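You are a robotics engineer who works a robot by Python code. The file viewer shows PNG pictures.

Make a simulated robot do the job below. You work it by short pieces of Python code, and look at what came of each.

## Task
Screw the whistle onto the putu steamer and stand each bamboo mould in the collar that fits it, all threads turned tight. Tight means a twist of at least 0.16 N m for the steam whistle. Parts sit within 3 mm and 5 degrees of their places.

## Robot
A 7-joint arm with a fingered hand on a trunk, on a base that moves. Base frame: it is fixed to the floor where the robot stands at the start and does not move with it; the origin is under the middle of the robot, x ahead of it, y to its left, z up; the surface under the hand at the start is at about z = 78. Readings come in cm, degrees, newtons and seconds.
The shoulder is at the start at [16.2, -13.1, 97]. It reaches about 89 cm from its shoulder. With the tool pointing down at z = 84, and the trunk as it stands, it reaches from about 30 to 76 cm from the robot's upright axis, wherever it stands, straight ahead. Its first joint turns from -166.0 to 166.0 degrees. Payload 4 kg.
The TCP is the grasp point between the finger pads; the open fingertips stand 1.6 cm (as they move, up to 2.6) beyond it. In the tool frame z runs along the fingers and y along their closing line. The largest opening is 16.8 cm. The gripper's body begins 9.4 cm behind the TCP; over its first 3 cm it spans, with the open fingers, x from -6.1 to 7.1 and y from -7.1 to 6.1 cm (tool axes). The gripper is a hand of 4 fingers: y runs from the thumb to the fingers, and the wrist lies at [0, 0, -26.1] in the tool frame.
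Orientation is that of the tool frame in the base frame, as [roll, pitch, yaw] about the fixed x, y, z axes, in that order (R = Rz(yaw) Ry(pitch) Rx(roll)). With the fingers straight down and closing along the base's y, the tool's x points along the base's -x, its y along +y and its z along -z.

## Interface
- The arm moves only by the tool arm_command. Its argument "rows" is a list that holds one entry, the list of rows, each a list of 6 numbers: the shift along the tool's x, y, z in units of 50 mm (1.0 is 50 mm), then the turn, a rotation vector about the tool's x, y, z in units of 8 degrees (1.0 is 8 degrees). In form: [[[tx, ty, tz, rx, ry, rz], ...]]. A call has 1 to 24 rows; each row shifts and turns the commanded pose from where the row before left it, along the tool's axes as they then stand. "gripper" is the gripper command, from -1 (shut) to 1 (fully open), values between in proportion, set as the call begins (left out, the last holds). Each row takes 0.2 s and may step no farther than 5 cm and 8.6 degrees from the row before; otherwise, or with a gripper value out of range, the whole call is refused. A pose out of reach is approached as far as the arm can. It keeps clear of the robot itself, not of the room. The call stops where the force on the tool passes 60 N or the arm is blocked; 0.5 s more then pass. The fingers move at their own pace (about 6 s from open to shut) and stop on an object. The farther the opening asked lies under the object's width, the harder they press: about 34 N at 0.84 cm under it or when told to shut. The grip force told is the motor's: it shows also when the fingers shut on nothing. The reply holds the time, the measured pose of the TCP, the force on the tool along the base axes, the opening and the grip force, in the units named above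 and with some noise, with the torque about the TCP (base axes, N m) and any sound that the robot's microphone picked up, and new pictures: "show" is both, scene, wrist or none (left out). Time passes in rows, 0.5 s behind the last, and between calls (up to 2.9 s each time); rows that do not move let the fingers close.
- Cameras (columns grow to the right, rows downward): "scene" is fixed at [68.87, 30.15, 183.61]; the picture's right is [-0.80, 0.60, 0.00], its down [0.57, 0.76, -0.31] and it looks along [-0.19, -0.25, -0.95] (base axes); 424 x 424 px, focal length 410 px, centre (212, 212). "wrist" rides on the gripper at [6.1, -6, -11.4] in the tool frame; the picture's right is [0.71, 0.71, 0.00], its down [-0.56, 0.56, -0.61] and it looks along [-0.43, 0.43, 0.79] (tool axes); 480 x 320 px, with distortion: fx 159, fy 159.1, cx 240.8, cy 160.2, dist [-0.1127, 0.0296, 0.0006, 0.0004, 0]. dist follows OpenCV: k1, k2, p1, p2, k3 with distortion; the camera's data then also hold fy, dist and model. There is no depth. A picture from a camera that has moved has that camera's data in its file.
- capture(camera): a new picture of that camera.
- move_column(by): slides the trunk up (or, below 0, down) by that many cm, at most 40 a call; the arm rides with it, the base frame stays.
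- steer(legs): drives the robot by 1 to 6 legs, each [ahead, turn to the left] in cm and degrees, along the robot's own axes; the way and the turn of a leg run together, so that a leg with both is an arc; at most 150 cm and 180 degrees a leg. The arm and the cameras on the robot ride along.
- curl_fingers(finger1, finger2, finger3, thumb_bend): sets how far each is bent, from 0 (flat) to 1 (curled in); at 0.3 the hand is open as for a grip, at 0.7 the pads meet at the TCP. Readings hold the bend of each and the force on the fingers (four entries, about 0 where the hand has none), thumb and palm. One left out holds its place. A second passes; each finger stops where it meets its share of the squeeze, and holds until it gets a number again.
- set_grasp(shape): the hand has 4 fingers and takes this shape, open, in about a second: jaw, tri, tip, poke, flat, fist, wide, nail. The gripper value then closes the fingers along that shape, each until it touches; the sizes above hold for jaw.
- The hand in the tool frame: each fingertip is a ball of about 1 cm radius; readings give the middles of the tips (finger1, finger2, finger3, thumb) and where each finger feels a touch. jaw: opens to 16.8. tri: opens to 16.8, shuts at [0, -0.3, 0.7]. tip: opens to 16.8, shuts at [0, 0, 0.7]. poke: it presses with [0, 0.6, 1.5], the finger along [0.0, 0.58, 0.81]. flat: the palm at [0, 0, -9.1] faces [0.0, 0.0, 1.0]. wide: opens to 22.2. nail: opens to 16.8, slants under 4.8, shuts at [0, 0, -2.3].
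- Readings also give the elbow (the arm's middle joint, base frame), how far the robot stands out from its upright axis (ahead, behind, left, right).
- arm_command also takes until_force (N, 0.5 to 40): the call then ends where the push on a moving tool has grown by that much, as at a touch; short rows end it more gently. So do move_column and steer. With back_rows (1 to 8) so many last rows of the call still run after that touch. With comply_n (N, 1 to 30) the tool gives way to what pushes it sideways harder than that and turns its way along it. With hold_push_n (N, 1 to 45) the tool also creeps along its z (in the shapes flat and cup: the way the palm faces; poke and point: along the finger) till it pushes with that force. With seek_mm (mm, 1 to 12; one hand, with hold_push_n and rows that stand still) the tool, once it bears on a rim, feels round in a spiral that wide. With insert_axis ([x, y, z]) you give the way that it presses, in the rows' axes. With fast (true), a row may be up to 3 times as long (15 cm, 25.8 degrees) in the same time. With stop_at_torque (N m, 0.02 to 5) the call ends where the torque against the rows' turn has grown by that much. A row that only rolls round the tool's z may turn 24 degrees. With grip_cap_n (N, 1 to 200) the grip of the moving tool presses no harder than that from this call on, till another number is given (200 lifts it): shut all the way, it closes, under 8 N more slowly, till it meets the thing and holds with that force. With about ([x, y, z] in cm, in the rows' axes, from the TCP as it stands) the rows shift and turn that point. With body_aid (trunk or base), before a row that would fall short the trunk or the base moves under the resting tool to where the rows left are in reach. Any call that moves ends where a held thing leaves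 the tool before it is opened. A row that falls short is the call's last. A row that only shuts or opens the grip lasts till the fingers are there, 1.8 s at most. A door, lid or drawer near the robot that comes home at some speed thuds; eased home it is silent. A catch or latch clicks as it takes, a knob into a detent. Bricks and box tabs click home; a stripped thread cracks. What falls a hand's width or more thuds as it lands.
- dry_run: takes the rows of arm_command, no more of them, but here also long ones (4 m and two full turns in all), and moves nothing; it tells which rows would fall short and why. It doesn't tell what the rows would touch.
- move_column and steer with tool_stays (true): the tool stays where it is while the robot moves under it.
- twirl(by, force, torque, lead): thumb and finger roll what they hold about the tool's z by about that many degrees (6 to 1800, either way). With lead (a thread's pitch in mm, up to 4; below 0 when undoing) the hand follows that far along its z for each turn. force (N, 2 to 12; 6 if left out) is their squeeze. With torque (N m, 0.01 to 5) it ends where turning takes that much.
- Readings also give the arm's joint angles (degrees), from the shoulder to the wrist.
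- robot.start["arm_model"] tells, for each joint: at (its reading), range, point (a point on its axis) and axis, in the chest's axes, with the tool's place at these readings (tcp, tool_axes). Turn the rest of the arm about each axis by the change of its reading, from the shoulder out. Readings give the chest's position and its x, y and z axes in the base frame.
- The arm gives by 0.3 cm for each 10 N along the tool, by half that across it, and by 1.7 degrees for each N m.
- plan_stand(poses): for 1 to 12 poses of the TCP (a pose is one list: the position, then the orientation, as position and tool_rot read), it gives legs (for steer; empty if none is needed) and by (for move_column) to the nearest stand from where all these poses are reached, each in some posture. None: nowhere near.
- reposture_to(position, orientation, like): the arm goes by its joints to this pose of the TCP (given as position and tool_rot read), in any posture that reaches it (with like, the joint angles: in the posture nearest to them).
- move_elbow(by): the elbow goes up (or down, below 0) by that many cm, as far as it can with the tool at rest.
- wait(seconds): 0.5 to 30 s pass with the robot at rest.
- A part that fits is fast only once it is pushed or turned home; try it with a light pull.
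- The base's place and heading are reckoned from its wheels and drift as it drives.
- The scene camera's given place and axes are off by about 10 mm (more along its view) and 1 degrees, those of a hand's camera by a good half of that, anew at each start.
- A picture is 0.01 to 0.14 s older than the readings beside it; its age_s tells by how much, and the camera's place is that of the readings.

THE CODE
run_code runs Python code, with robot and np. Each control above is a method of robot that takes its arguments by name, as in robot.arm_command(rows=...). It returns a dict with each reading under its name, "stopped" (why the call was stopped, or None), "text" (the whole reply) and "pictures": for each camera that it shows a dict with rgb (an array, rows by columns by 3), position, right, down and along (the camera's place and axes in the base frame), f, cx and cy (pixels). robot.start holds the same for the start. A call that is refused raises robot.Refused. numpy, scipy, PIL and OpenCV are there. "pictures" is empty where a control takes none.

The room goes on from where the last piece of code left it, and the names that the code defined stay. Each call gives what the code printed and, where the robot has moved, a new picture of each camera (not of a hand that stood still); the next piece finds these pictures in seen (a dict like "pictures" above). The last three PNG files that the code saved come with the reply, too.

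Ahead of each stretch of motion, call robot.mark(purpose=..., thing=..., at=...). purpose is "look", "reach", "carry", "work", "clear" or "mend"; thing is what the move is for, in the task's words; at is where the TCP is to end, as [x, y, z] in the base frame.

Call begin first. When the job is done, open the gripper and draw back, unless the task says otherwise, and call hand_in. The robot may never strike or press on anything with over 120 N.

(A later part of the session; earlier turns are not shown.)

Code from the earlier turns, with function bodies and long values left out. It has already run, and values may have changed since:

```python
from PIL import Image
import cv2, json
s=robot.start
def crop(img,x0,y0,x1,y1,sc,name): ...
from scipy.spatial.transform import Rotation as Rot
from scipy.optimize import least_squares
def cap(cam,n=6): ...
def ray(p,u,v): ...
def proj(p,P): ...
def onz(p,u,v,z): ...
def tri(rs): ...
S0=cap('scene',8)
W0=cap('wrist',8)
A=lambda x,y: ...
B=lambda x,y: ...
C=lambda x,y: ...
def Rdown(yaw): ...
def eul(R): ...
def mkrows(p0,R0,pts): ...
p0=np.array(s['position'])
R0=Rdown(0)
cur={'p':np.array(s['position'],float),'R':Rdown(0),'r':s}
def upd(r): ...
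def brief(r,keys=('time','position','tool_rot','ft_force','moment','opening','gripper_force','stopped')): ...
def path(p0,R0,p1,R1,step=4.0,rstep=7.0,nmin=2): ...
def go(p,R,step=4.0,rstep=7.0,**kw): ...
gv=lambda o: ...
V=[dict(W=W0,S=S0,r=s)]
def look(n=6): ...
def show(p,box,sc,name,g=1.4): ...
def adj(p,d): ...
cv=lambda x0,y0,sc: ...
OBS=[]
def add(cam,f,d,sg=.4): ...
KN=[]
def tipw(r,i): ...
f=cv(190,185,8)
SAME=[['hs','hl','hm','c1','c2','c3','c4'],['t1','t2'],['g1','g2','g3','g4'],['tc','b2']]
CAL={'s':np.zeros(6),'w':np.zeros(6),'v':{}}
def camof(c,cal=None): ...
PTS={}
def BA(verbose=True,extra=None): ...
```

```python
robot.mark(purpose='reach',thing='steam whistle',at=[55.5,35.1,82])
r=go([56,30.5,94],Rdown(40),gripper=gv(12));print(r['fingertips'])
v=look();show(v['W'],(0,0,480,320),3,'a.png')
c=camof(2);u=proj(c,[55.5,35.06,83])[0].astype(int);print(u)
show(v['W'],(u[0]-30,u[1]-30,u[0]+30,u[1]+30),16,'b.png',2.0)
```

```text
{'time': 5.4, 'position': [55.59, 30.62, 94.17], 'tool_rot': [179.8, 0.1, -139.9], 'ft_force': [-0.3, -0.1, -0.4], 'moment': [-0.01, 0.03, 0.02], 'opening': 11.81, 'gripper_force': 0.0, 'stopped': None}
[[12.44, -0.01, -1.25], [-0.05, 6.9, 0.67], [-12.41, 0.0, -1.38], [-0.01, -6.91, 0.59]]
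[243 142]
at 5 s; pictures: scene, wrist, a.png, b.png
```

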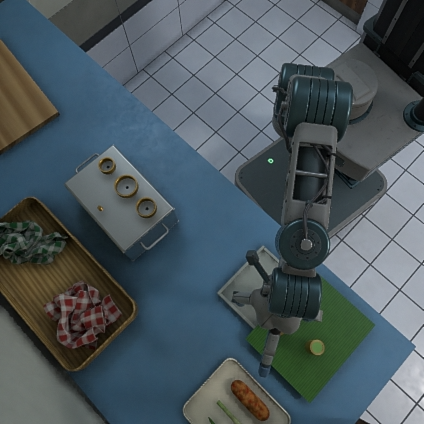

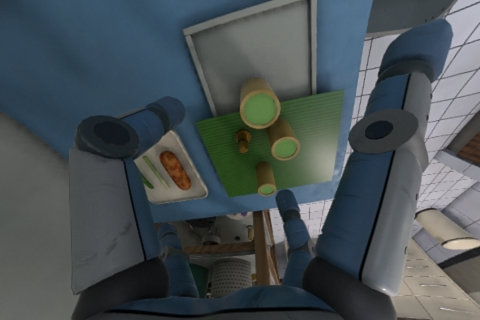

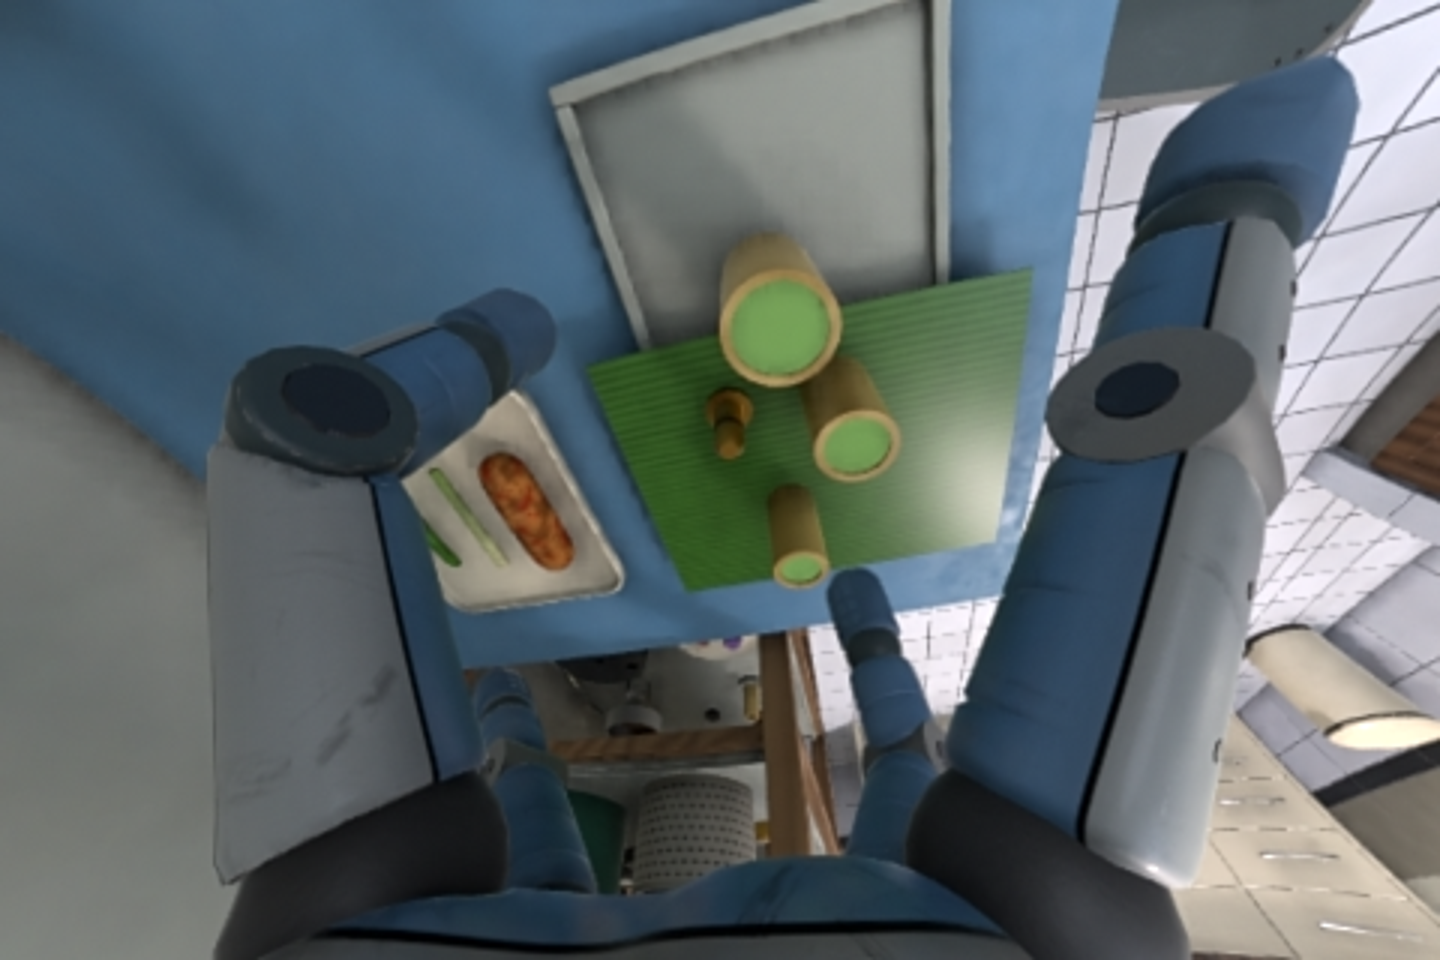

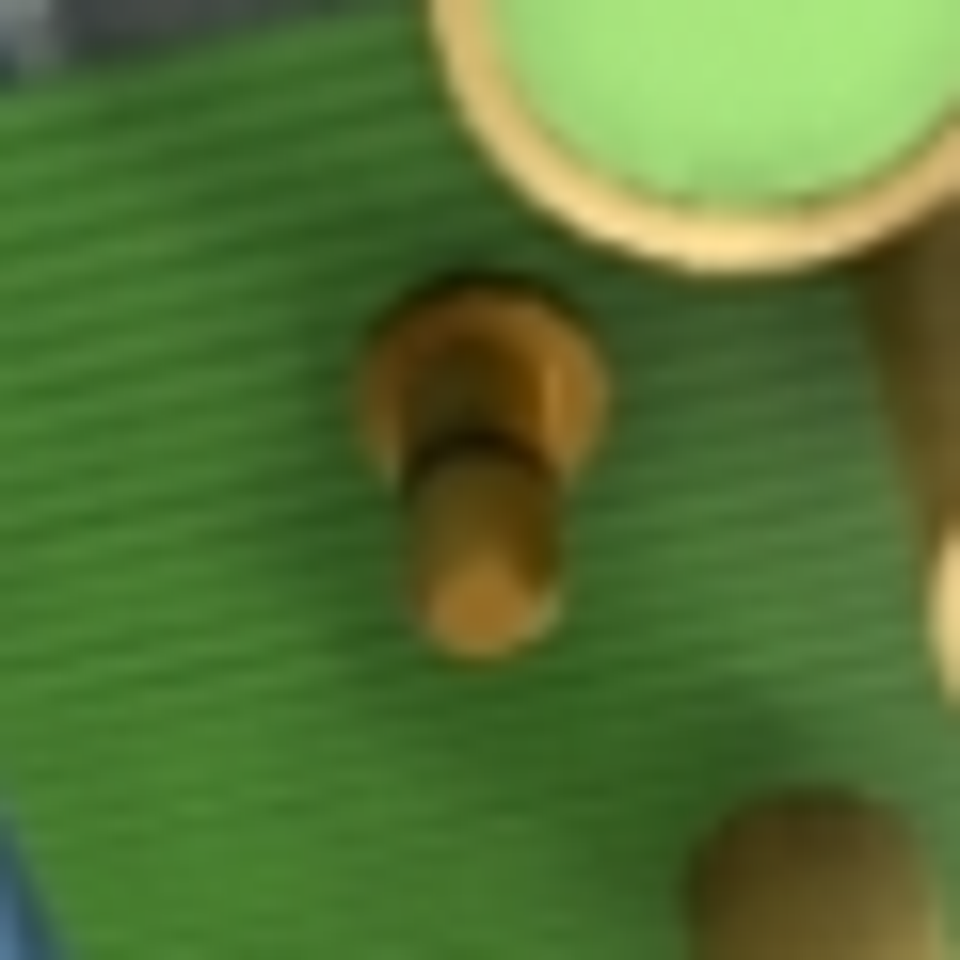

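```python
def toolpose(W): # the tool pose that belongs to a wrist picture
    M=np.c_[W['right'],W['down'],W['along']];R=Rot.from_matrix(M@MC.T);return np.array(W['position'])-R.apply(PC),R
Rs=Rot.from_euler('xyz',s['tool_rot'],degrees=True)
MC=Rs.inv().as_matrix()@np.c_[W0['right'],W0['down'],W0['along']];PC=Rs.inv().apply(W0['position']-np.array(s['position']))
print(PC)
for v in V:
    p,R=toolpose(v['W']);print(p,np.array(eul(R)),v['r']['position'],v['r']['tool_rot'])
def camtool():
    q=dict(W0);q['position']=PC;q['right'],q['down'],q['along']=MC.T;return adj(q,CAL['w'])
def onpl(c,uv,ax,val):
    o,d=ray(c,*uv);return o+d*(val-o[ax])/d[ax]
add(2,cv(0,0,3),dict(t2=(550,89),g1=(1032,267),g2=(995,541),g3=(686,592),g4=(587,366)),.5)
add(2,cv(0,0,3),dict(L=(781,328),M=(857,445),Sm=(801,569)),.4)
add(2,cv(213,112,16),dict(Wt=(483,610),Wn=(483,400)),.3)
add('S',cv(250,275,11),dict(Wn=(324,601)),.3)
BA()
ct=camtool()
for uv in [(365/3,403/3),(337/3,399/3)]: print('thumb knuckle',onpl(ct,uv,0,1.3))
for uv in [(1058/3,402/3),(1137/3,389/3)]: print('f1 knuckle',onpl(ct,uv,1,-1.3))
print(proj(ct,np.array(V[2]['r']['fingertips']))*3,proj(ct,np.array(V[0]['r']['fingertips']))*3)
c=camof(2);f=cv(213,112,16)
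for a,b,z in [((355,398),(612,398),PTS['Wn'][2]),((402,490),(563,490),83.2),((425,610),(540,610),PTS['Wt'][2])]: print(np.linalg.norm(onz(c,*f(*a),z)-onz(c,*f(*b),z)))
```

```text
[  5.93  -5.98 -11.5 ]
[ 46.79 -20.5  110.18] [180.   0. 180.] [46.79, -20.5, 110.18] [-180.0, 0.0, 180.0]
[ 50.98  15.86 103.91] [-179.94    0.13 -150.19] [51.15, 16.04, 103.87] [-179.7, 0.0, -150.2]
[55.56 30.43 94.16] [ 179.82    0.21 -139.84] [55.59, 30.62, 94.17] [179.8, 0.1, -139.9]
cost 29.762469542828743 n 73 
scene [-0.19  0.29  1.39 -0.06 -1.23  0.25] [0.46 0.46 0.26 0.31 0.32 0.13] 
wrist [ 0.09 -0.66  0.35  0.12 -0.17  0.24] [0.14 0.24 0.17 0.18 0.2  0.2 ]
L [53.08 28.56 86.51] [0.13 0.14 0.32]
M [49.6  34.38 86.64] [0.13 0.16 0.31]
Sm [52.11 42.74 86.6 ] [0.13 0.18 0.31]
Wn [55.58 35.1  81.29] [0.14 0.19 0.36]
Wt [55.6  35.05 85.27] [0.13 0.16 0.32]
b2 [58.69 -2.06 78.72] [0.19 0.18 0.36]
c1 [ 61.11 -25.57  89.1 ] [0.2  0.21 0.26]
c2 [58.74 -2.08 89.11] [0.17 0.18 0.26]
c3 [ 76.47 -23.81  89.11] [0.22 0.24 0.26]
c4 [74.1  -0.27 89.07] [0.2  0.19 0.27]
g1 [39.68 28.41 80.58] [0.17 0.16 0.34]
g2 [36.75 47.97 80.62] [0.19 0.24 0.34]
g3 [60.3  51.48 80.61] [0.17 0.26 0.34]
g4 [63.21 31.98 80.55] [0.16 0.19 0.34]
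hl [ 64.83 -13.43  89.22] [0.15 0.17 0.25]
hm [64.03 -5.91 89.26] [0.14 0.16 0.26]
hs [ 65.58 -21.    89.24] [0.16 0.18 0.25]
t1 [45.41 16.84 79.61] [0.16 0.16 0.35]
t2 [62.03 19.32 79.63] [0.17 0.16 0.35]
tc [31.99 57.41 78.68] [0.24 0.32 0.37]
  big S c4 [ 0.88 -0.58]
  big 0 c4 [-0.95  1.06]
thumb knuckle [ 1.3  -7.42 -5.91]
thumb knuckle [ 1.3  -7.66 -6.1 ]
f1 knuckle [ 7.27 -1.3  -5.78]
f1 knuckle [ 7.92 -1.3  -6.3 ]
[[1218.78  143.76]
 [ 853.85  582.46]
 [ 503.29  684.78]
 [ 522.99  322.7 ]] [[1005.78  250.22]
 [ 891.33  609.13]
 [ 557.92  609.76]
 [ 442.45  251.  ]]
2.7248352661587356
1.6080171661582343
1.074531251193089
at 5 s; pictures: none, as the robot has not moved
```

```python
def sync():
    W=cap('wrist',3);cur['p'],cur['R']=toolpose(W);print('pose',cur['p'],np.array(eul(cur['R'])))
def look(n=6):
    cap('wrist',1)
    v=dict(W=cap('wrist',n),S=cap('scene',n),r=cur['r']);V.append(v);cur['p'],cur['R']=toolpose(v['W'])
    print('view',len(V)-1,'pose',cur['p'],np.array(eul(cur['R'])));return v
print([robot.capture(camera='wrist')['pictures']['wrist']['position'] for i in range(3)])
sync()
robot.mark(purpose='reach',thing='steam whistle',at=[55.6,35.07,84.2])
r=go([55.6,35.07,89.3],Rdown(52),step=.55,gripper=gv(4.2));print(r['fingertips'],r['joint angles'])
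v=look();show(v['W'],(0,0,480,320),3,'a.png')
c=camof(3);u=proj(c,[55.6,35.06,83])[0].astype(int);print(u)
show(v['W'],(u[0]-30,u[1]-30,u[0]+30,u[1]+30),16,'b.png',2.0)
```

```text
[array([ 54.88,  21.98, 105.62]), array([ 54.88,  21.98, 105.62]), array([ 54.88,  21.98, 105.62])]
pose [55.56 30.43 94.16] [ 179.82    0.21 -139.84]
{'time': 8.5, 'position': [55.77, 35.16, 89.36], 'tool_rot': [179.9, -0.2, -127.9], 'ft_force': [-0.3, 0.7, -0.3], 'moment': [-0.04, -0.01, -0.02], 'opening': 4.22, 'gripper_force': 0.0, 'stopped': None}
[[12.44, -0.09, -1.14], [0.06, 2.97, 0.64], [-12.4, 0.02, -1.23], [0.01, -3.13, 0.66]] [-0.7, -45.7, 41.9, 68.7, -0.3, 69.6, -95.2]
view 3 pose [55.75 35.15 89.4 ] [ 179.67   -0.09 -127.99]
[241 129]
at 8 s; pictures: scene, wrist, a.png, b.png
```

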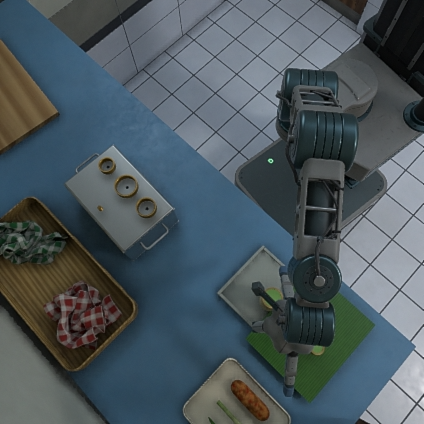

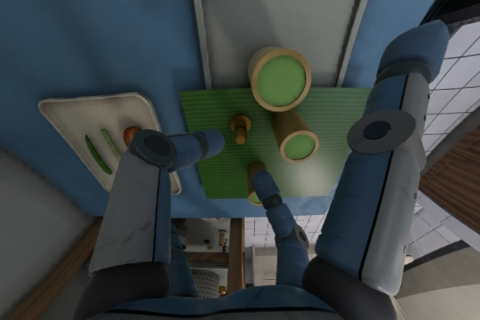

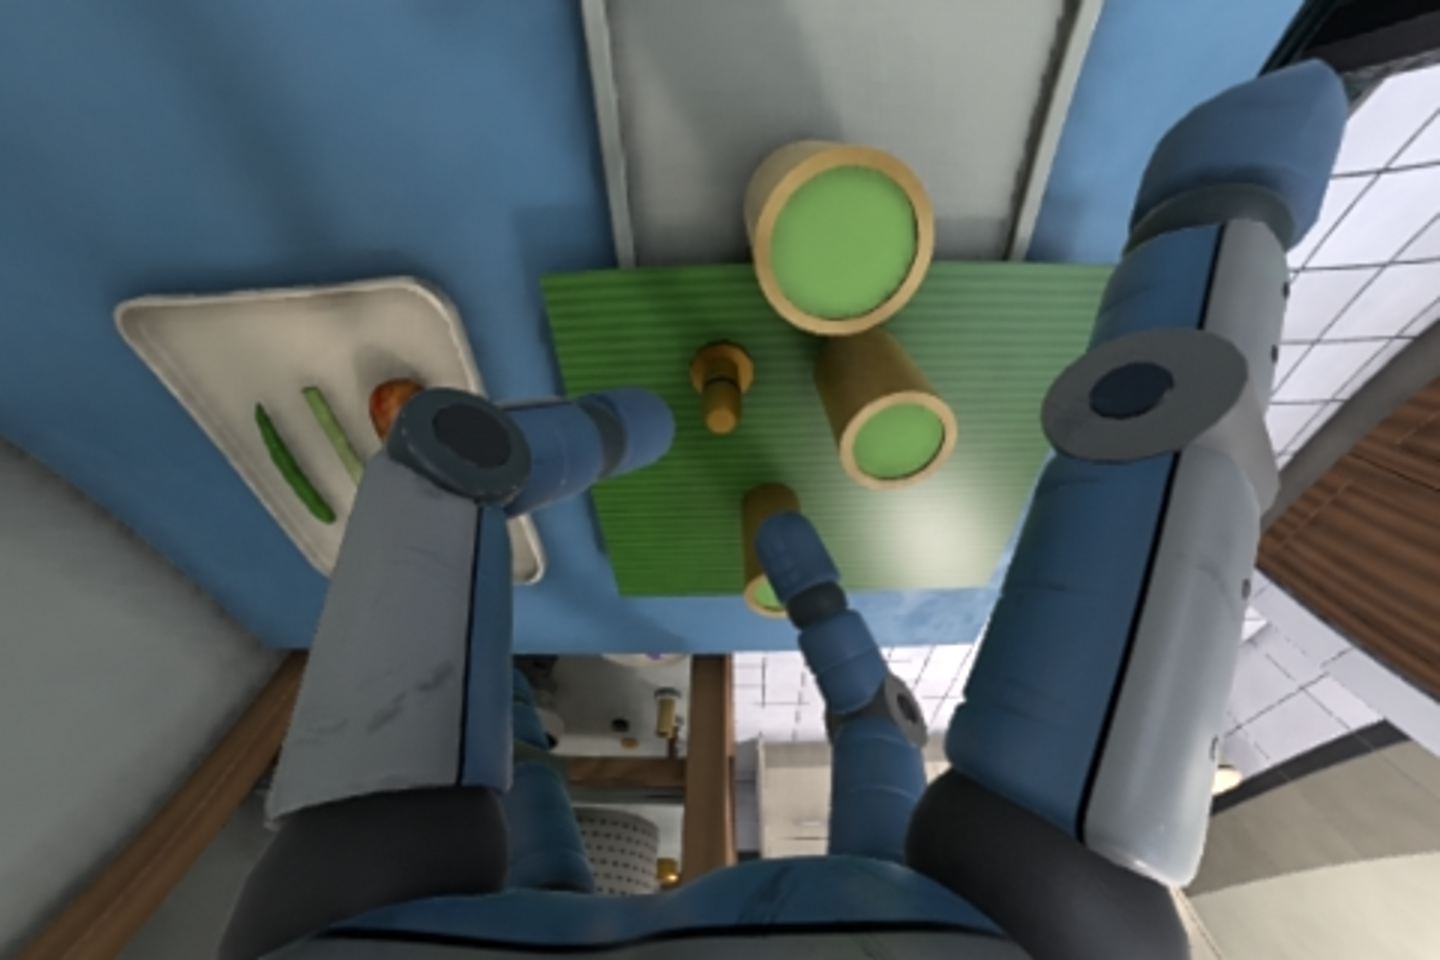

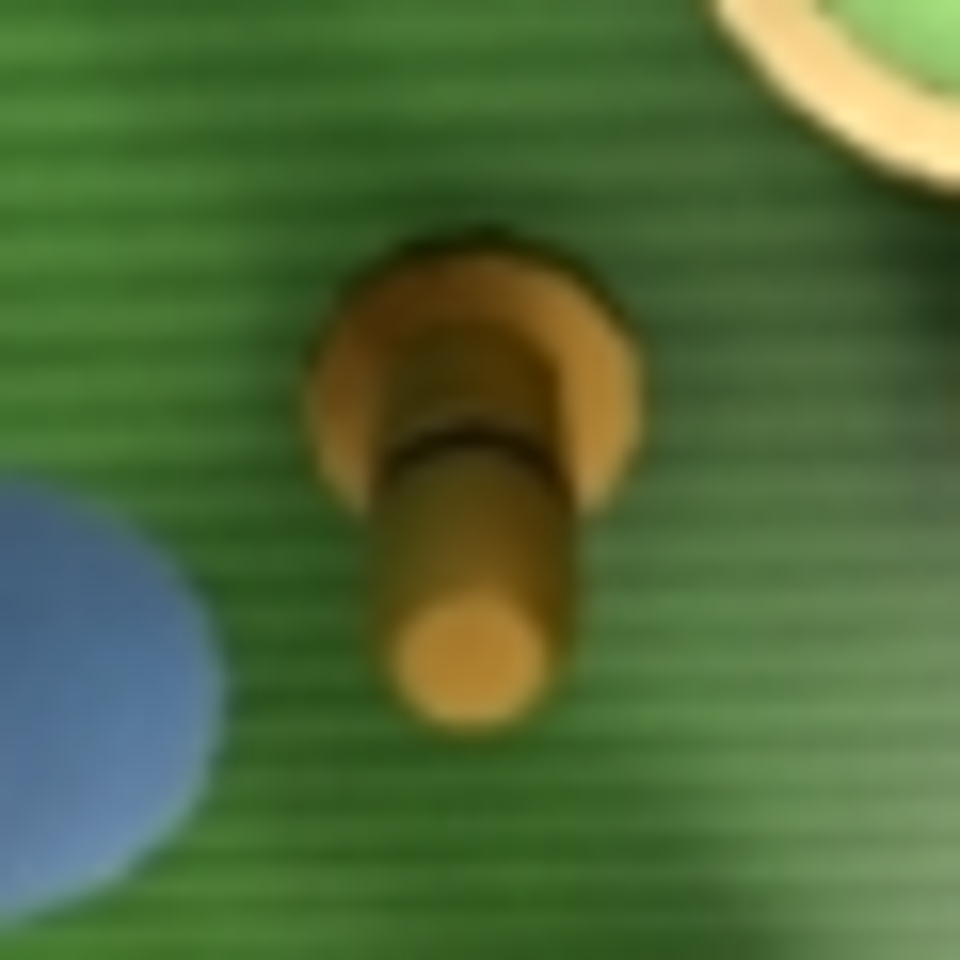

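```python
E=lambda e:Rot.from_euler('xyz',e,degrees=True)
def comp(c,a,b): return c[0]+c[1].apply(a[1].inv().apply(np.array(b[0])-a[0])),c[1]*a[1].inv()*b[1]
c1=(np.array([51,16,104.]),Rdown(30))
c2=comp(c1,(np.array(V[1]['r']['position']),E(V[1]['r']['tool_rot'])),([56,30.5,94],Rdown(40)))
c3=comp(c2,toolpose(V[2]['W']),([55.6,35.07,89.3],Rdown(52)))
for c,v in zip([(p0,R0),c1,c2,c3],V):
    v['cmd']=c;R=E(v['r']['tool_rot']);W=v['W']
    print(c[0],np.array(eul(c[1])),v['r']['position'],v['r']['tool_rot'],R.inv().apply(W['position']-np.array(v['r']['position'])))
    with np.printoptions(precision=4): print((R.inv().as_matrix()@np.c_[W['right'],W['down'],W['along']]).T.ravel())
am=s['arm_model']
def fk(r):
    p=np.array(am['tcp']);R=Rot.from_matrix(np.array(am['tool_axes']).T)
    for i in range(6,-1,-1):
        ax=np.array(am['axis'][i]);Q=Rot.from_rotvec(ax/np.linalg.norm(ax)*np.radians(r['joint angles'][i]-am['at'][i]));o=np.array(am['point'][i])
        p=o+Q.apply(p-o);R=Q*R
    return p+r['chest position'],R
for v in V: p,R=fk(v['r']);print(p,np.array(eul(R)),v['r']['chest position'],v['r']['robot x, y, heading'])
def overlay(p,box,sc,name,curves=(),pts=(),g=1.6):
    x0,y0,x1,y1=box
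    im=np.array(Image.fromarray((p['rgb']*g).clip(0,255).astype(np.uint8)[y0:y1,x0:x1]).resize(((x1-x0)*sc,(y1-y0)*sc),Image.BICUBIC))
    for c in curves: cv2.polylines(im,[((c-[x0,y0])*sc).round().astype(np.int32)],False,(255,0,0),1,cv2.LINE_AA)
    for q in pts: cv2.drawMarker(im,tuple(int(a) for a in((np.array(q)-[x0,y0])*sc).round()),(255,0,255),0,12,1)
    Image.fromarray(im).save(name)
th=np.linspace(0,2*np.pi,60)
def circ(P,r,n=(0,0,1)):
    n=np.array(n,float);n/=np.linalg.norm(n);a=np.cross(n,[1,0,0.01]);a/=np.linalg.norm(a);b=np.cross(n,a)
    return np.array(P)+r*(np.outer(np.cos(th),a)+np.outer(np.sin(th),b))
ct=camtool()
overlay(V[3]['W'],(180,105,300,215),9,'a.png',[proj(ct,circ(t,.95,np.array(t)-PC)) for t in [(0,3.05,.66),(0,-3.05,.66)]],proj(ct,[[0,0,0],[0,0,4.1],[0,0,8.1]]))
```

```text
[ 46.79 -20.5  110.18] [-180.    0.  180.] [46.79, -20.5, 110.18] [-180.0, 0.0, 180.0] [  5.93  -5.98 -11.5 ]
[ 0.707   0.7072  0.0005 -0.5587  0.559  -0.6128 -0.4336  0.4328  0.7903]
[ 51.  16. 104.] [-180.    0. -150.] [51.15, 16.04, 103.87] [-179.7, 0.0, -150.2] [  6.19  -6.1  -11.5 ]
[ 0.7071  0.707  -0.0008 -0.5572  0.5566 -0.6163 -0.4353  0.4362  0.7875]
[55.77 30.52 94.18] [ 179.7     0.05 -139.8 ] [55.59, 30.62, 94.17] [179.8, 0.1, -139.9] [  6.09  -6.11 -11.48]
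[ 0.7077  0.7065  0.0021 -0.5569  0.5598 -0.6136 -0.4347  0.433   0.7897]
[55.79 35.16 89.32] [ 179.85   -0.13 -127.96] [55.77, 35.16, 89.36] [179.9, -0.2, -127.9] [  5.98  -6.   -11.5 ]
[ 0.7059  0.7084 -0.0009 -0.5584  0.5557 -0.6161 -0.4359  0.4353  0.7877]
[ 46.77 -20.39 110.28] [-179.94    0.09 -179.9 ] [-0.03, -0.02, 104.96] [-0.15, -0.18, 0.1]
[ 51.04  16.   103.9 ] [-179.74    0.02 -150.18] [-0.03, -0.02, 104.96] [-0.15, -0.18, 0.1]
[55.7  30.51 94.14] [ 179.94    0.1  -139.91] [-0.03, -0.02, 104.95] [-0.15, -0.18, 0.1]
[55.74 35.16 89.28] [ 179.88   -0.19 -128.12] [-0.01, 0.01, 104.95] [-0.15, -0.18, 0.1]
at 8 s; pictures: a.png
```

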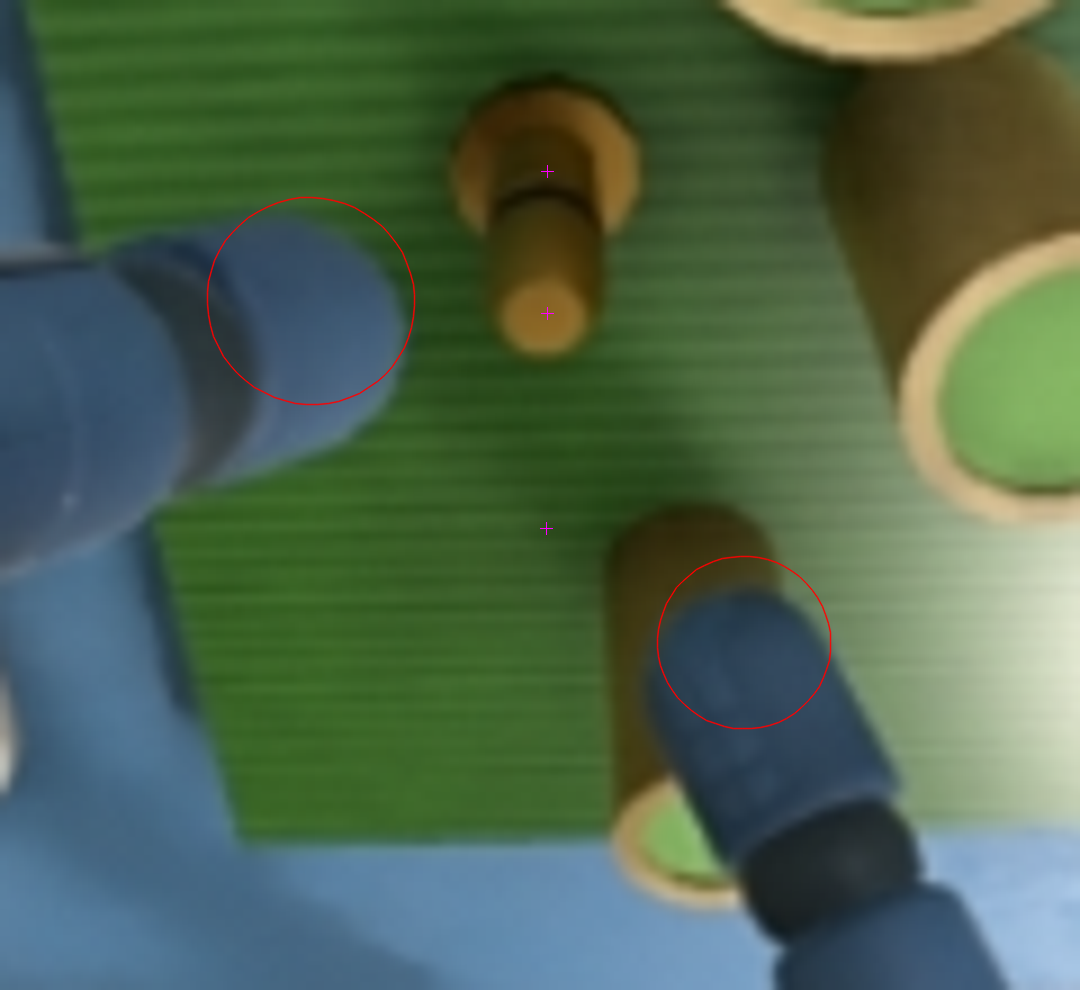

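```python
def tiles(items,name,h=18,sc=12,g=2.0,nc=3):
    ims=[]
    for p,(u,w) in items:
        im=np.array(Image.fromarray((p['rgb']*g).clip(0,255).astype(np.uint8)).crop((u-h,w-h,u+h,w+h)).resize((2*h*sc,2*h*sc),Image.BICUBIC));ims.append(im)
    while len(ims)%nc: ims.append(ims[0]*0)
    Image.fromarray(np.vstack([np.hstack(ims[i:i+nc]) for i in range(0,len(ims),nc)])).save(name)
    def f(x,y):
        n=2*h*sc;i=int(y//n)*nc+int(x//n);u,w=items[i][1];return (u-h+(x%n)/sc,w-h+(y%n)/sc)
    return f
ft=tiles([(V[0]['W'],(122,134)),(V[0]['W'],(353,134)),(V[0]['W'],(308,247)),(V[0]['W'],(170,248)),(V[3]['W'],(157,145)),(V[3]['W'],(301,236))],'a.png',h=20,sc=10)
show(V[3]['W'],(170,30,340,215),6,'b.png',1.5)
```

```text
at 8 s; pictures: a.png, b.png
```

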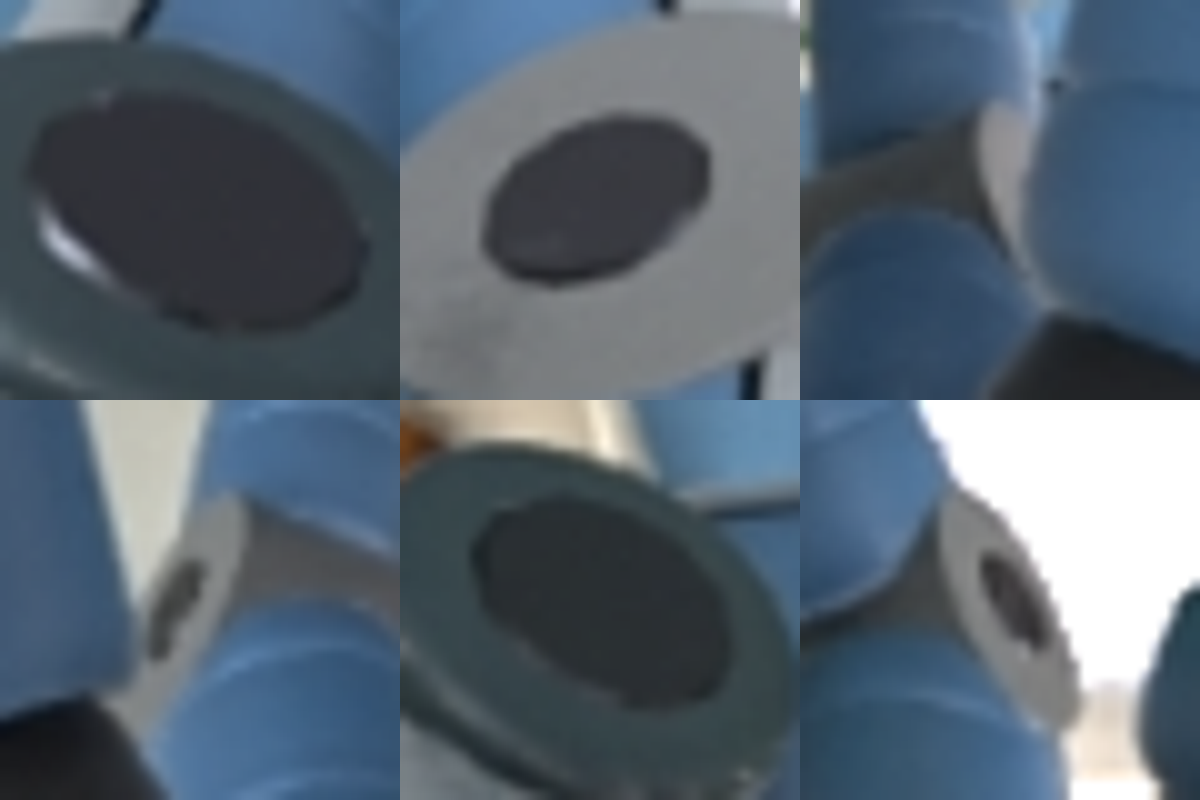

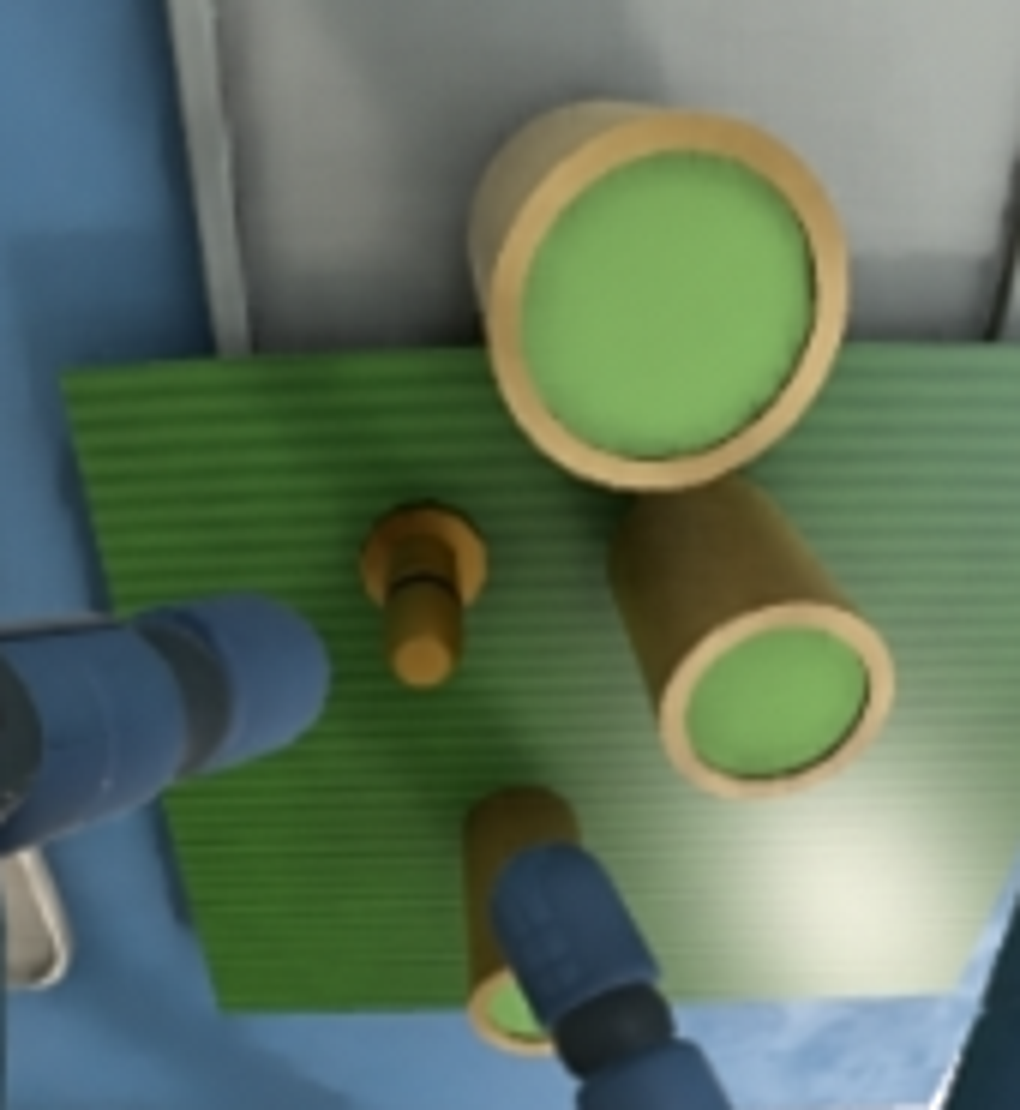

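```python
def meanpose(L,w=None):
    return np.average([a[0] for a in L],axis=0,weights=w),Rot.concatenate([a[1] for a in L]).mean(weights=w)
PC=np.array([6.05,-6.05,-11.45])
MC=Rot.concatenate([E(v['r']['tool_rot']).inv()*Rot.from_matrix(np.c_[v['W']['right'],v['W']['down'],v['W']['along']]) for v in V]).mean().as_matrix()
def setpose(v,usecmd=True):
    if 'raw' not in v: v['raw']=toolpose(v['W'])
    L=[v['raw'],(np.array(v['r']['position']),E(v['r']['tool_rot'])),fk(v['r']),v['cmd']]
    p,R=meanpose(L,[1,1,1,1.5 if usecmd else 0]);v['pose']=(p,R)
    W=v['W'];W['position']=p+R.apply(PC);W['right'],W['down'],W['along']=(R.as_matrix()@MC).T
for v in V: setpose(v)
RAD={'L':2.5,'M':2.15,'Sm':1.8}
from scipy.ndimage import map_coordinates
def fitrim(c,P,r,sign=1,mask=None,w=2.5,feat=None,fixr=False):
    # outer edge of a bright bamboo rim: strongest fall of red going outward
    img=c['rgb'][...,0] if feat is None else feat(c['rgb']);P=np.array(P,float)
    for it in range(3):
        uv=proj(c,circ(P,r));n=proj(c,circ(P,r+.05))-uv;n/=np.linalg.norm(n,axis=1)[:,None]
        t=np.arange(-w,w+.01,.1);Q=uv[:,None]+t[None,:,None]*n[:,None]
        pr=map_coordinates(img,[Q[...,1]-.5,Q[...,0]-.5],order=3);g=-sign*np.gradient(pr,axis=1)
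        k=g.argmax(1);e=Q[np.arange(len(k)),k];st=g.max(1);ok=st>.35*np.percentile(st,80)
        if mask is not None: ok&=mask(e)
        X=np.array([onz(c,*a,P[2]) for a in e[ok]])
        o=least_squares(lambda x:np.r_[np.linalg.norm(X[:,:2]-x[:2],axis=1)-(r if fixr else x[2])],[P[0],P[1],r],loss='cauchy',f_scale=.03)
        P[:2]=o.x[:2];r=r if fixr else o.x[2];w=max(1.5,w*.7)
    return P,r,ok.sum(),np.median(abs(o.fun))
OBS[:]=[o for o in OBS if o[1] not in RAD]
for cam in ['S',1,2,3]:
    for n in RAD:
        if cam==3 and n=='Sm': continue
        c=camof(cam);P,rr,k,e=fitrim(c,PTS[n],RAD[n]);print(cam,n,P,round(rr,3),k,round(e,3))
        OBS.append((cam,n,proj(c,P)[0],.2))
add(3,cv(211,99,16),dict(Wt=(470,660),Wn=(475,405)),.25)
add(3,cv(170,30,6),dict(g4=(60,372),g3=(219,1013)),.5)
SAME.append(['L','M','Sm'])
kn=dict(f1=ft(597,197),f3=ft(177,610),t0=ft(198,210),t3=ft(603,602),f2=ft(1015,600))
def ctool(w):
    q=dict(W0);q['position']=PC;q['right'],q['down'],q['along']=MC.T;return adj(q,w)
def extra0(cal,P,cams):
    return np.r_[(P['Wt']-P['Wn'])[:2]/.02,(P['tc'][2]-78)/.4]
BA(extra=extra0)
ct=camtool();print('cam in tool',ct['position'])
for w in (1.1,1.3,1.5):
    print(w,onpl(ct,kn['f1'],1,-w),onpl(ct,kn['f3'],1,-w),onpl(ct,kn['t0'],0,w),onpl(ct,kn['t3'],0,w),onpl(ct,kn['f2'],0,w))
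p,R=V[3]['pose'];print(R.inv().apply(PTS['Wt']-p))
```

```text
S L [53.04 28.52 86.51] 2.421 43 0.018
S M [49.58 34.38 86.64] 2.026 60 0.011
S Sm [52.1  42.72 86.6 ] 1.617 60 0.018
1 L [53.11 28.78 86.51] 2.462 51 0.026
1 M [49.56 34.55 86.64] 2.059 58 0.026
1 Sm [52.07 43.09 86.6 ] 1.74 53 0.029
2 L [53.13 28.72 86.51] 2.427 49 0.012
2 M [49.66 34.53 86.64] 2.008 60 0.014
2 Sm [52.14 42.92 86.6 ] 1.638 60 0.02
3 L [53.18 28.65 86.51] 2.429 43 0.008
3 M [49.71 34.5  86.64] 2.012 42 0.009
cost 34.04852612459911 n 91 
scene [ 0.1   0.01  1.28 -0.27 -1.43  0.38] [0.42 0.42 0.24 0.27 0.29 0.13] 
wrist [ 0.19 -0.79  0.43  0.09 -0.53  0.2 ] [0.12 0.21 0.15 0.15 0.17 0.18]
L [53.19 28.59 86.58] [0.11 0.13 0.25]
M [49.72 34.44 86.54] [0.11 0.13 0.25]
Sm [52.24 42.79 86.56] [0.12 0.16 0.25]
Wn [55.72 35.14 81.02] [0.12 0.15 0.28]
Wt [55.73 35.14 85.01] [0.12 0.15 0.26]
b2 [58.84 -2.16 78.36] [0.18 0.16 0.28]
c1 [ 61.18 -25.69  88.95] [0.19 0.2  0.23]
c2 [58.83 -2.14 88.95] [0.16 0.17 0.23]
c3 [ 76.61 -23.98  88.96] [0.21 0.22 0.23]
c4 [74.25 -0.37 88.92] [0.19 0.18 0.23]
g1 [39.8  28.45 80.36] [0.16 0.14 0.28]
g2 [36.9  48.07 80.38] [0.17 0.21 0.28]
g3 [60.52 51.6  80.4 ] [0.15 0.23 0.28]
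g4 [63.42 31.98 80.33] [0.14 0.16 0.28]
hl [ 64.92 -13.53  89.07] [0.14 0.15 0.22]
hm [64.13 -5.99 89.11] [0.13 0.14 0.22]
hs [ 65.67 -21.13  89.09] [0.16 0.17 0.22]
t1 [45.52 16.86 79.34] [0.15 0.15 0.32]
t2 [62.18 19.28 79.36] [0.15 0.15 0.31]
tc [32.12 57.58 78.3 ] [0.22 0.28 0.28]
  big S c4 [ 0.83 -0.59]
  big 0 c4 [-0.95  0.98]
cam in tool [  6.44  -6.16 -10.62]
1.1 [ 7.5  -1.1  -5.31] [-7.38 -1.1  -5.35] [ 1.1  -7.56 -5.38] [ 1.1  -6.26 -4.72] [ 1.1   5.98 -4.65]
1.3 [ 7.46 -1.3  -5.52] [-6.84 -1.3  -5.56] [ 1.3  -7.51 -5.58] [ 1.3  -6.26 -4.94] [ 1.3   5.53 -4.87]
1.5 [ 7.42 -1.5  -5.73] [-6.29 -1.5  -5.77] [ 1.5  -7.46 -5.77] [ 1.5  -6.26 -5.17] [ 1.5   5.07 -5.1 ]
[ 0.05 -0.01  4.33]
at 8 s; pictures: none, as the robot has not moved
```

```python
CMD=[c3[0].copy(),c3[1]]
def run(pts,**kw):
    r=robot.arm_command(rows=[mkrows(CMD[0],CMD[1],pts)],**kw);upd(r);brief(r)
    CMD[0],CMD[1]=np.array(pts[-1][0],float),pts[-1][1]
    if r['stopped'] or 'hold_push_n' in kw or 'comply_n' in kw:
        CMD[0],CMD[1]=meanpose([(cur['p'],cur['R']),fk(r)]);print('cmd resynced',CMD[0],np.array(eul(CMD[1])))
    return r
def go(p,R,step=4.0,rstep=7.0,**kw): return run(path(CMD[0],CMD[1],p,R,step,rstep),**kw)
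def hold(n,**kw): return run([(CMD[0],CMD[1])]*n,**kw)
def look(n=6,usecmd=True):
    v=dict(W=cap('wrist',n),S=cap('scene',n),r=cur['r'],cmd=(CMD[0].copy(),CMD[1]));V.append(v);setpose(v,usecmd)
    print('view',len(V)-1,'pose',v['pose'][0],np.array(eul(v['pose'][1])),'raw',v['raw'][0],'fk',fk(v['r'])[0],'cmd',CMD[0]);return v
r=go([55.73,35.14,83.8],Rdown(50),step=1.0,gripper=gv(3.0),until_force=4);print(r['fingertips'],r['finger forces'])
v=look();c=camof(len(V)-1)
overlay(v['W'],(180,110,300,220),9,'a.png',[proj(c,circ(PTS['Wt'],.52)),proj(c,circ(PTS['Wn'],1.36))],proj(camtool(),[[0,0,.7]]))
```

```text
{'time': 11.2, 'position': [55.71, 35.16, 83.94], 'tool_rot': [179.9, -0.2, -129.7], 'ft_force': [-0.2, -0.1, -0.5], 'moment': [-0.04, 0.0, 0.0], 'opening': 3.06, 'gripper_force': 0.0, 'stopped': None}
[[12.38, -0.05, -1.35], [0.02, 2.33, 0.71], [-12.42, -0.08, -1.26], [0.01, -2.39, 0.73]] [0.0, 0.0, 0.0, 0.0, 0.1, 0.0]
view 4 pose [55.71 35.16 83.87] [ 179.94   -0.15 -129.76] raw [55.71 35.13 83.89] fk [55.67 35.22 83.9 ] cmd [55.73 35.14 83.8 ]
at 11 s; pictures: scene, wrist, a.png
```

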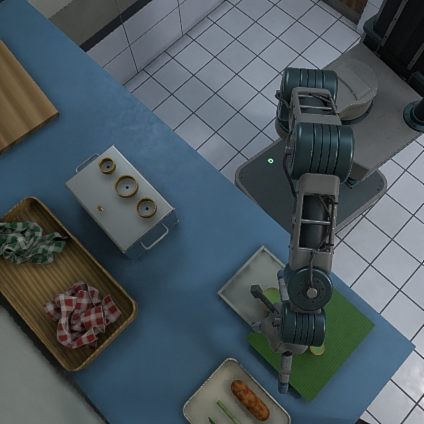

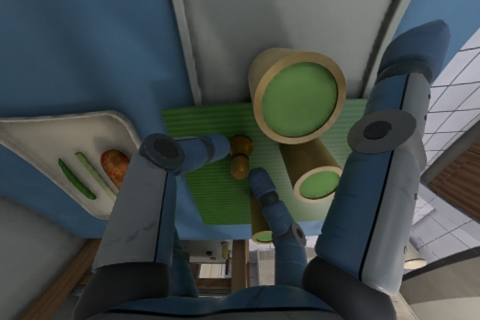

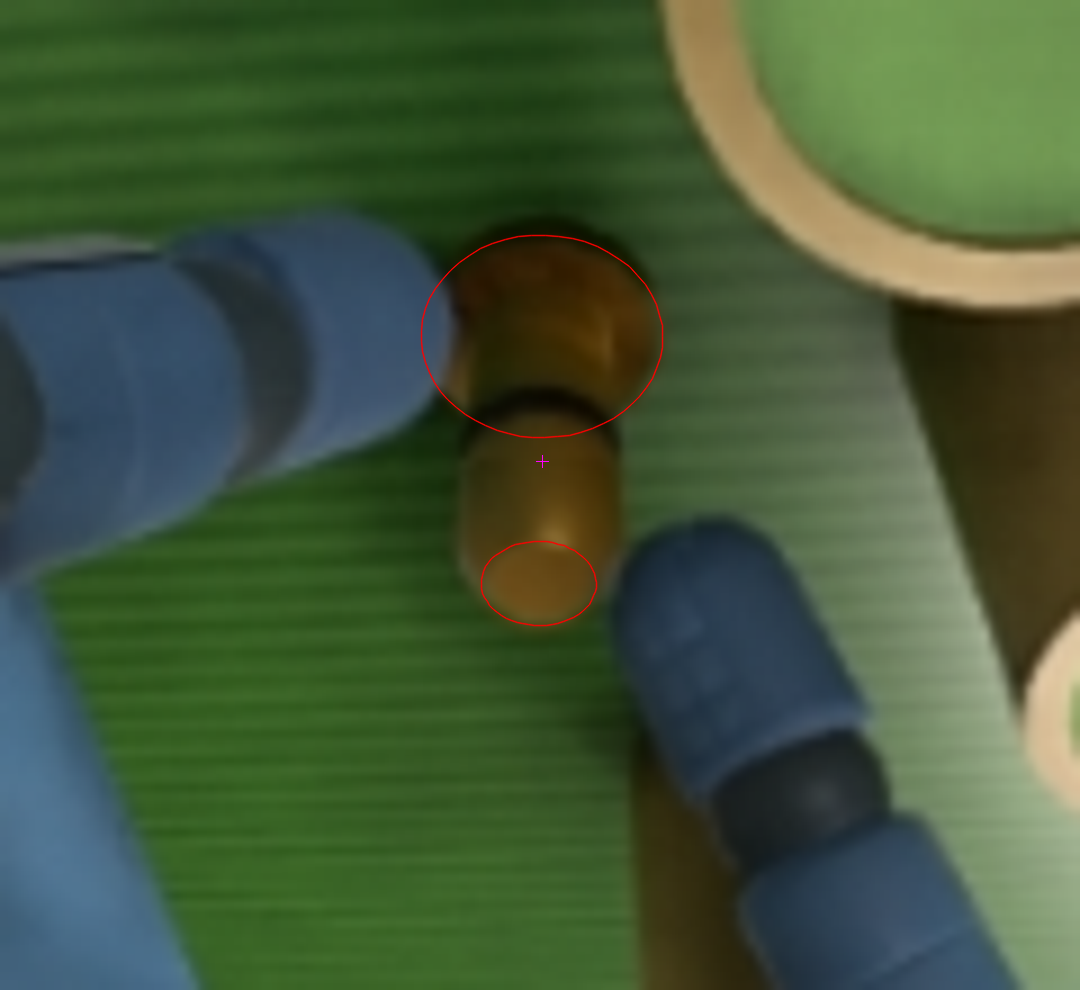

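```python
r=hold(3,gripper=-1,grip_cap_n=15);print(r['text'])
v=look();c=camof(len(V)-1)
overlay(v['W'],(200,120,280,200),13,'a.png',[proj(c,circ(PTS['Wt'],.52)),proj(c,circ(PTS['Wn'],1.36))],proj(camtool(),[[0,0,.7]]),g=2.2)
```

```text
{'time': 13.1, 'position': [55.72, 35.18, 83.96], 'tool_rot': [179.8, -0.2, -130.2], 'ft_force': [-0.4, -0.1, 0.8], 'moment': [0.01, -0.01, -0.07], 'opening': 1.34, 'gripper_force': 15.3, 'stopped': None}
time: 13.1
position: [55.72, 35.18, 83.96]
tool_rot: [179.8, -0.2, -130.2]
ft_force: [-0.4, -0.1, 0.8]
mean force: [0.06, 0.02, 0.08]
moment: [0.01, -0.01, -0.07]
opening: 1.34
gripper_force: 15.3
shape: tip
bend: [0.19, 0.68, 0.19, 0.67]
finger forces: [0.3, 13.5, 0.1, 0.0, 13.6, 0.0]
fingertips: [[10.78, 0.01, 0.04], [-0.03, 1.51, 0.66], [-10.71, -0.08, 0.15], [0.0, -1.38, 0.6]]
touch: [-, [0.07, 0.86, 0.62], -, [0.01, -0.77, 0.55]]
joint angles: [0.0, -46.6, 46.5, 71.8, -0.2, 61.9, -93.0]
elbow: [37.37, 15.54, 120.34]
joints allow a turn about the tool's z of: [270.0, -80.0]
trunk travel left (down, up): [-53.4, 5.6]
robot x, y, heading: [-0.15, -0.18, 0.1]
stands out: [64.2, 25.5, 45.0, 26.7]
chest position: [-0.02, 0.0, 104.95]
chest axes: [[1.0, 0.0, -0.0001], [0.0, 1.0, -0.0002], [0.0001, 0.0002, 1.0]]
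view 5 pose [55.73 35.18 83.89] [ 179.9    -0.13 -130.14] raw [55.74 35.28 83.93] fk [55.73 35.16 83.9 ] cmd [55.73 35.14 83.8 ]
at 13 s; pictures: scene, wrist, a.png
```

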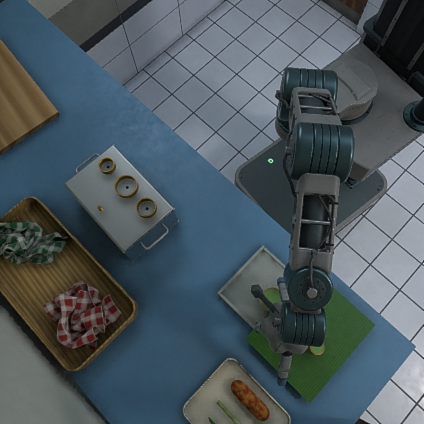

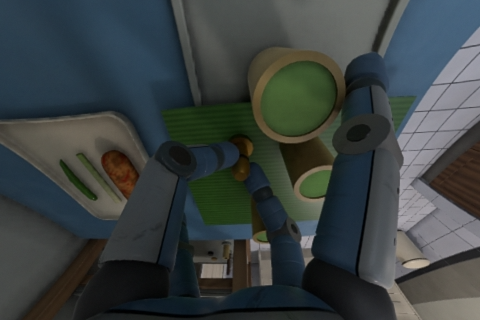

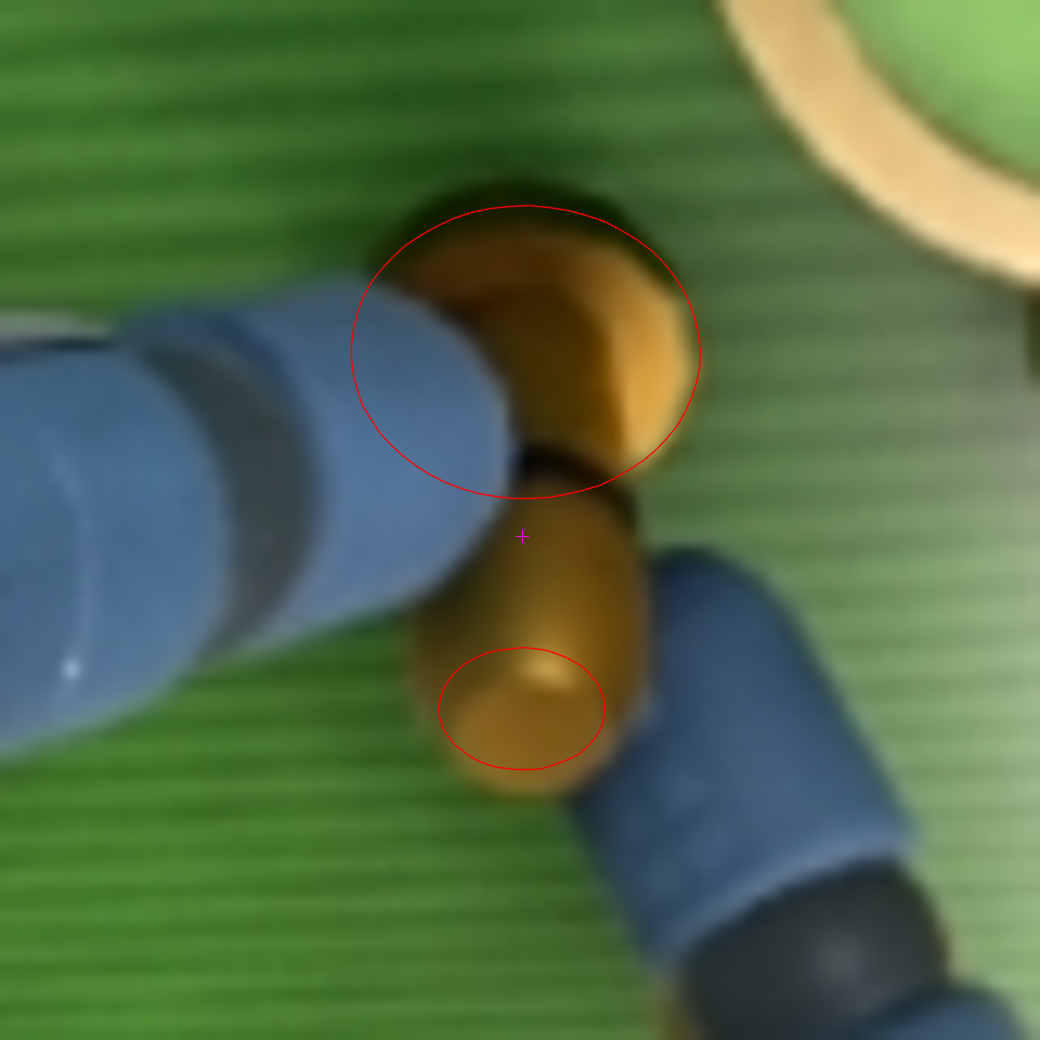

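```python
def spline(wps,R1,step=4.0,rad=4.0,r0=0.0,r1=1.0,v0=.3,v1=.4):
    # rounded polyline from the commanded pose; the turn runs between the shares r0 and r1 of the way
    P=[CMD[0]]+[np.array(w,float) for w in wps];Q=[P[0]]
    for a,b,c in zip(P,P[1:],P[2:]):
        k=min(rad,np.linalg.norm(b-a)/2,np.linalg.norm(c-b)/2)
        u=b+(a-b)/np.linalg.norm(a-b)*k;w=b+(c-b)/np.linalg.norm(c-b)*k
        Q+=[(1-t)**2*u+2*t*(1-t)*b+t*t*w for t in np.linspace(0,1,12)]
    Q=np.array(Q+[P[-1]]);d=np.r_[0,np.cumsum(np.linalg.norm(np.diff(Q,axis=0),axis=1))]
    rv=(CMD[1].inv()*R1).as_rotvec()
    for n in range(4,60):
        w=np.ones(n);w[0]=v0;w[1]=(1+v0)/2;w[-1]=v1;w[-2]=min(w[-2],(1+v1)/2);t=np.cumsum(w)/w.sum()
        if d[-1]/w.sum()<=step and np.degrees(np.linalg.norm(rv))/(r1-r0)/w.sum()<=8: break
    return [(np.array([np.interp(a*d[-1],d,Q[:,i]) for i in range(3)]),CMD[1]*Rot.from_rotvec(rv*np.clip((a-r0)/(r1-r0),0,1))) for a in t]
print(tri([ray(camof('S'),*cv(55,135,7)(312,509)),ray(camof(0),*cv(130,90,5)(329,482))]))
pts=spline([[55.73,35.14,97.5],[70.8,-7,100]],Rdown(50),step=3.8);print(len(pts))
print(robot.dry_run(rows=[mkrows(*CMD,pts)])['text'])
robot.mark(purpose='carry',thing='steam whistle',at=[73,-12.6,96])
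r=run(pts);print(r['touch'],r['joint angles'],r['chest position'])
v=look();show(v['W'],(0,0,480,320),3,'a.png')
```

```text
(array([ 73.03, -12.64,  90.34]), [0.04769244797753576, 0.04769244797756065])
17
every row is in reach
fingertips at the last pose, as now bent (base frame): [[63.9, -15.2, 100.1], [69.7, -6.0, 99.5], [77.7, 1.3, 100.0], [71.9, -7.8, 99.5]]
{'time': 17.0, 'position': [70.88, -7.01, 100.15], 'tool_rot': [179.7, -0.2, -130.2], 'ft_force': [0.0, 1.3, -0.6], 'moment': [0.0, -0.01, 0.02], 'opening': 1.33, 'gripper_force': 15.1, 'stopped': None}
[None, [0.02, 0.75, 0.57], None, [0.02, -0.8, 0.62]] [20.9, -19.6, 45.1, 41.4, -1.0, 93.7, -140.2] [-0.04, -0.02, 104.98]
view 6 pose [ 70.83  -7.   100.1 ] [ 179.88   -0.14 -130.1 ] raw [ 70.82  -7.02 100.11] fk [ 70.85  -6.96 100.21] cmd [ 70.8  -7.  100. ]
at 17 s; pictures: scene, wrist, a.png
```

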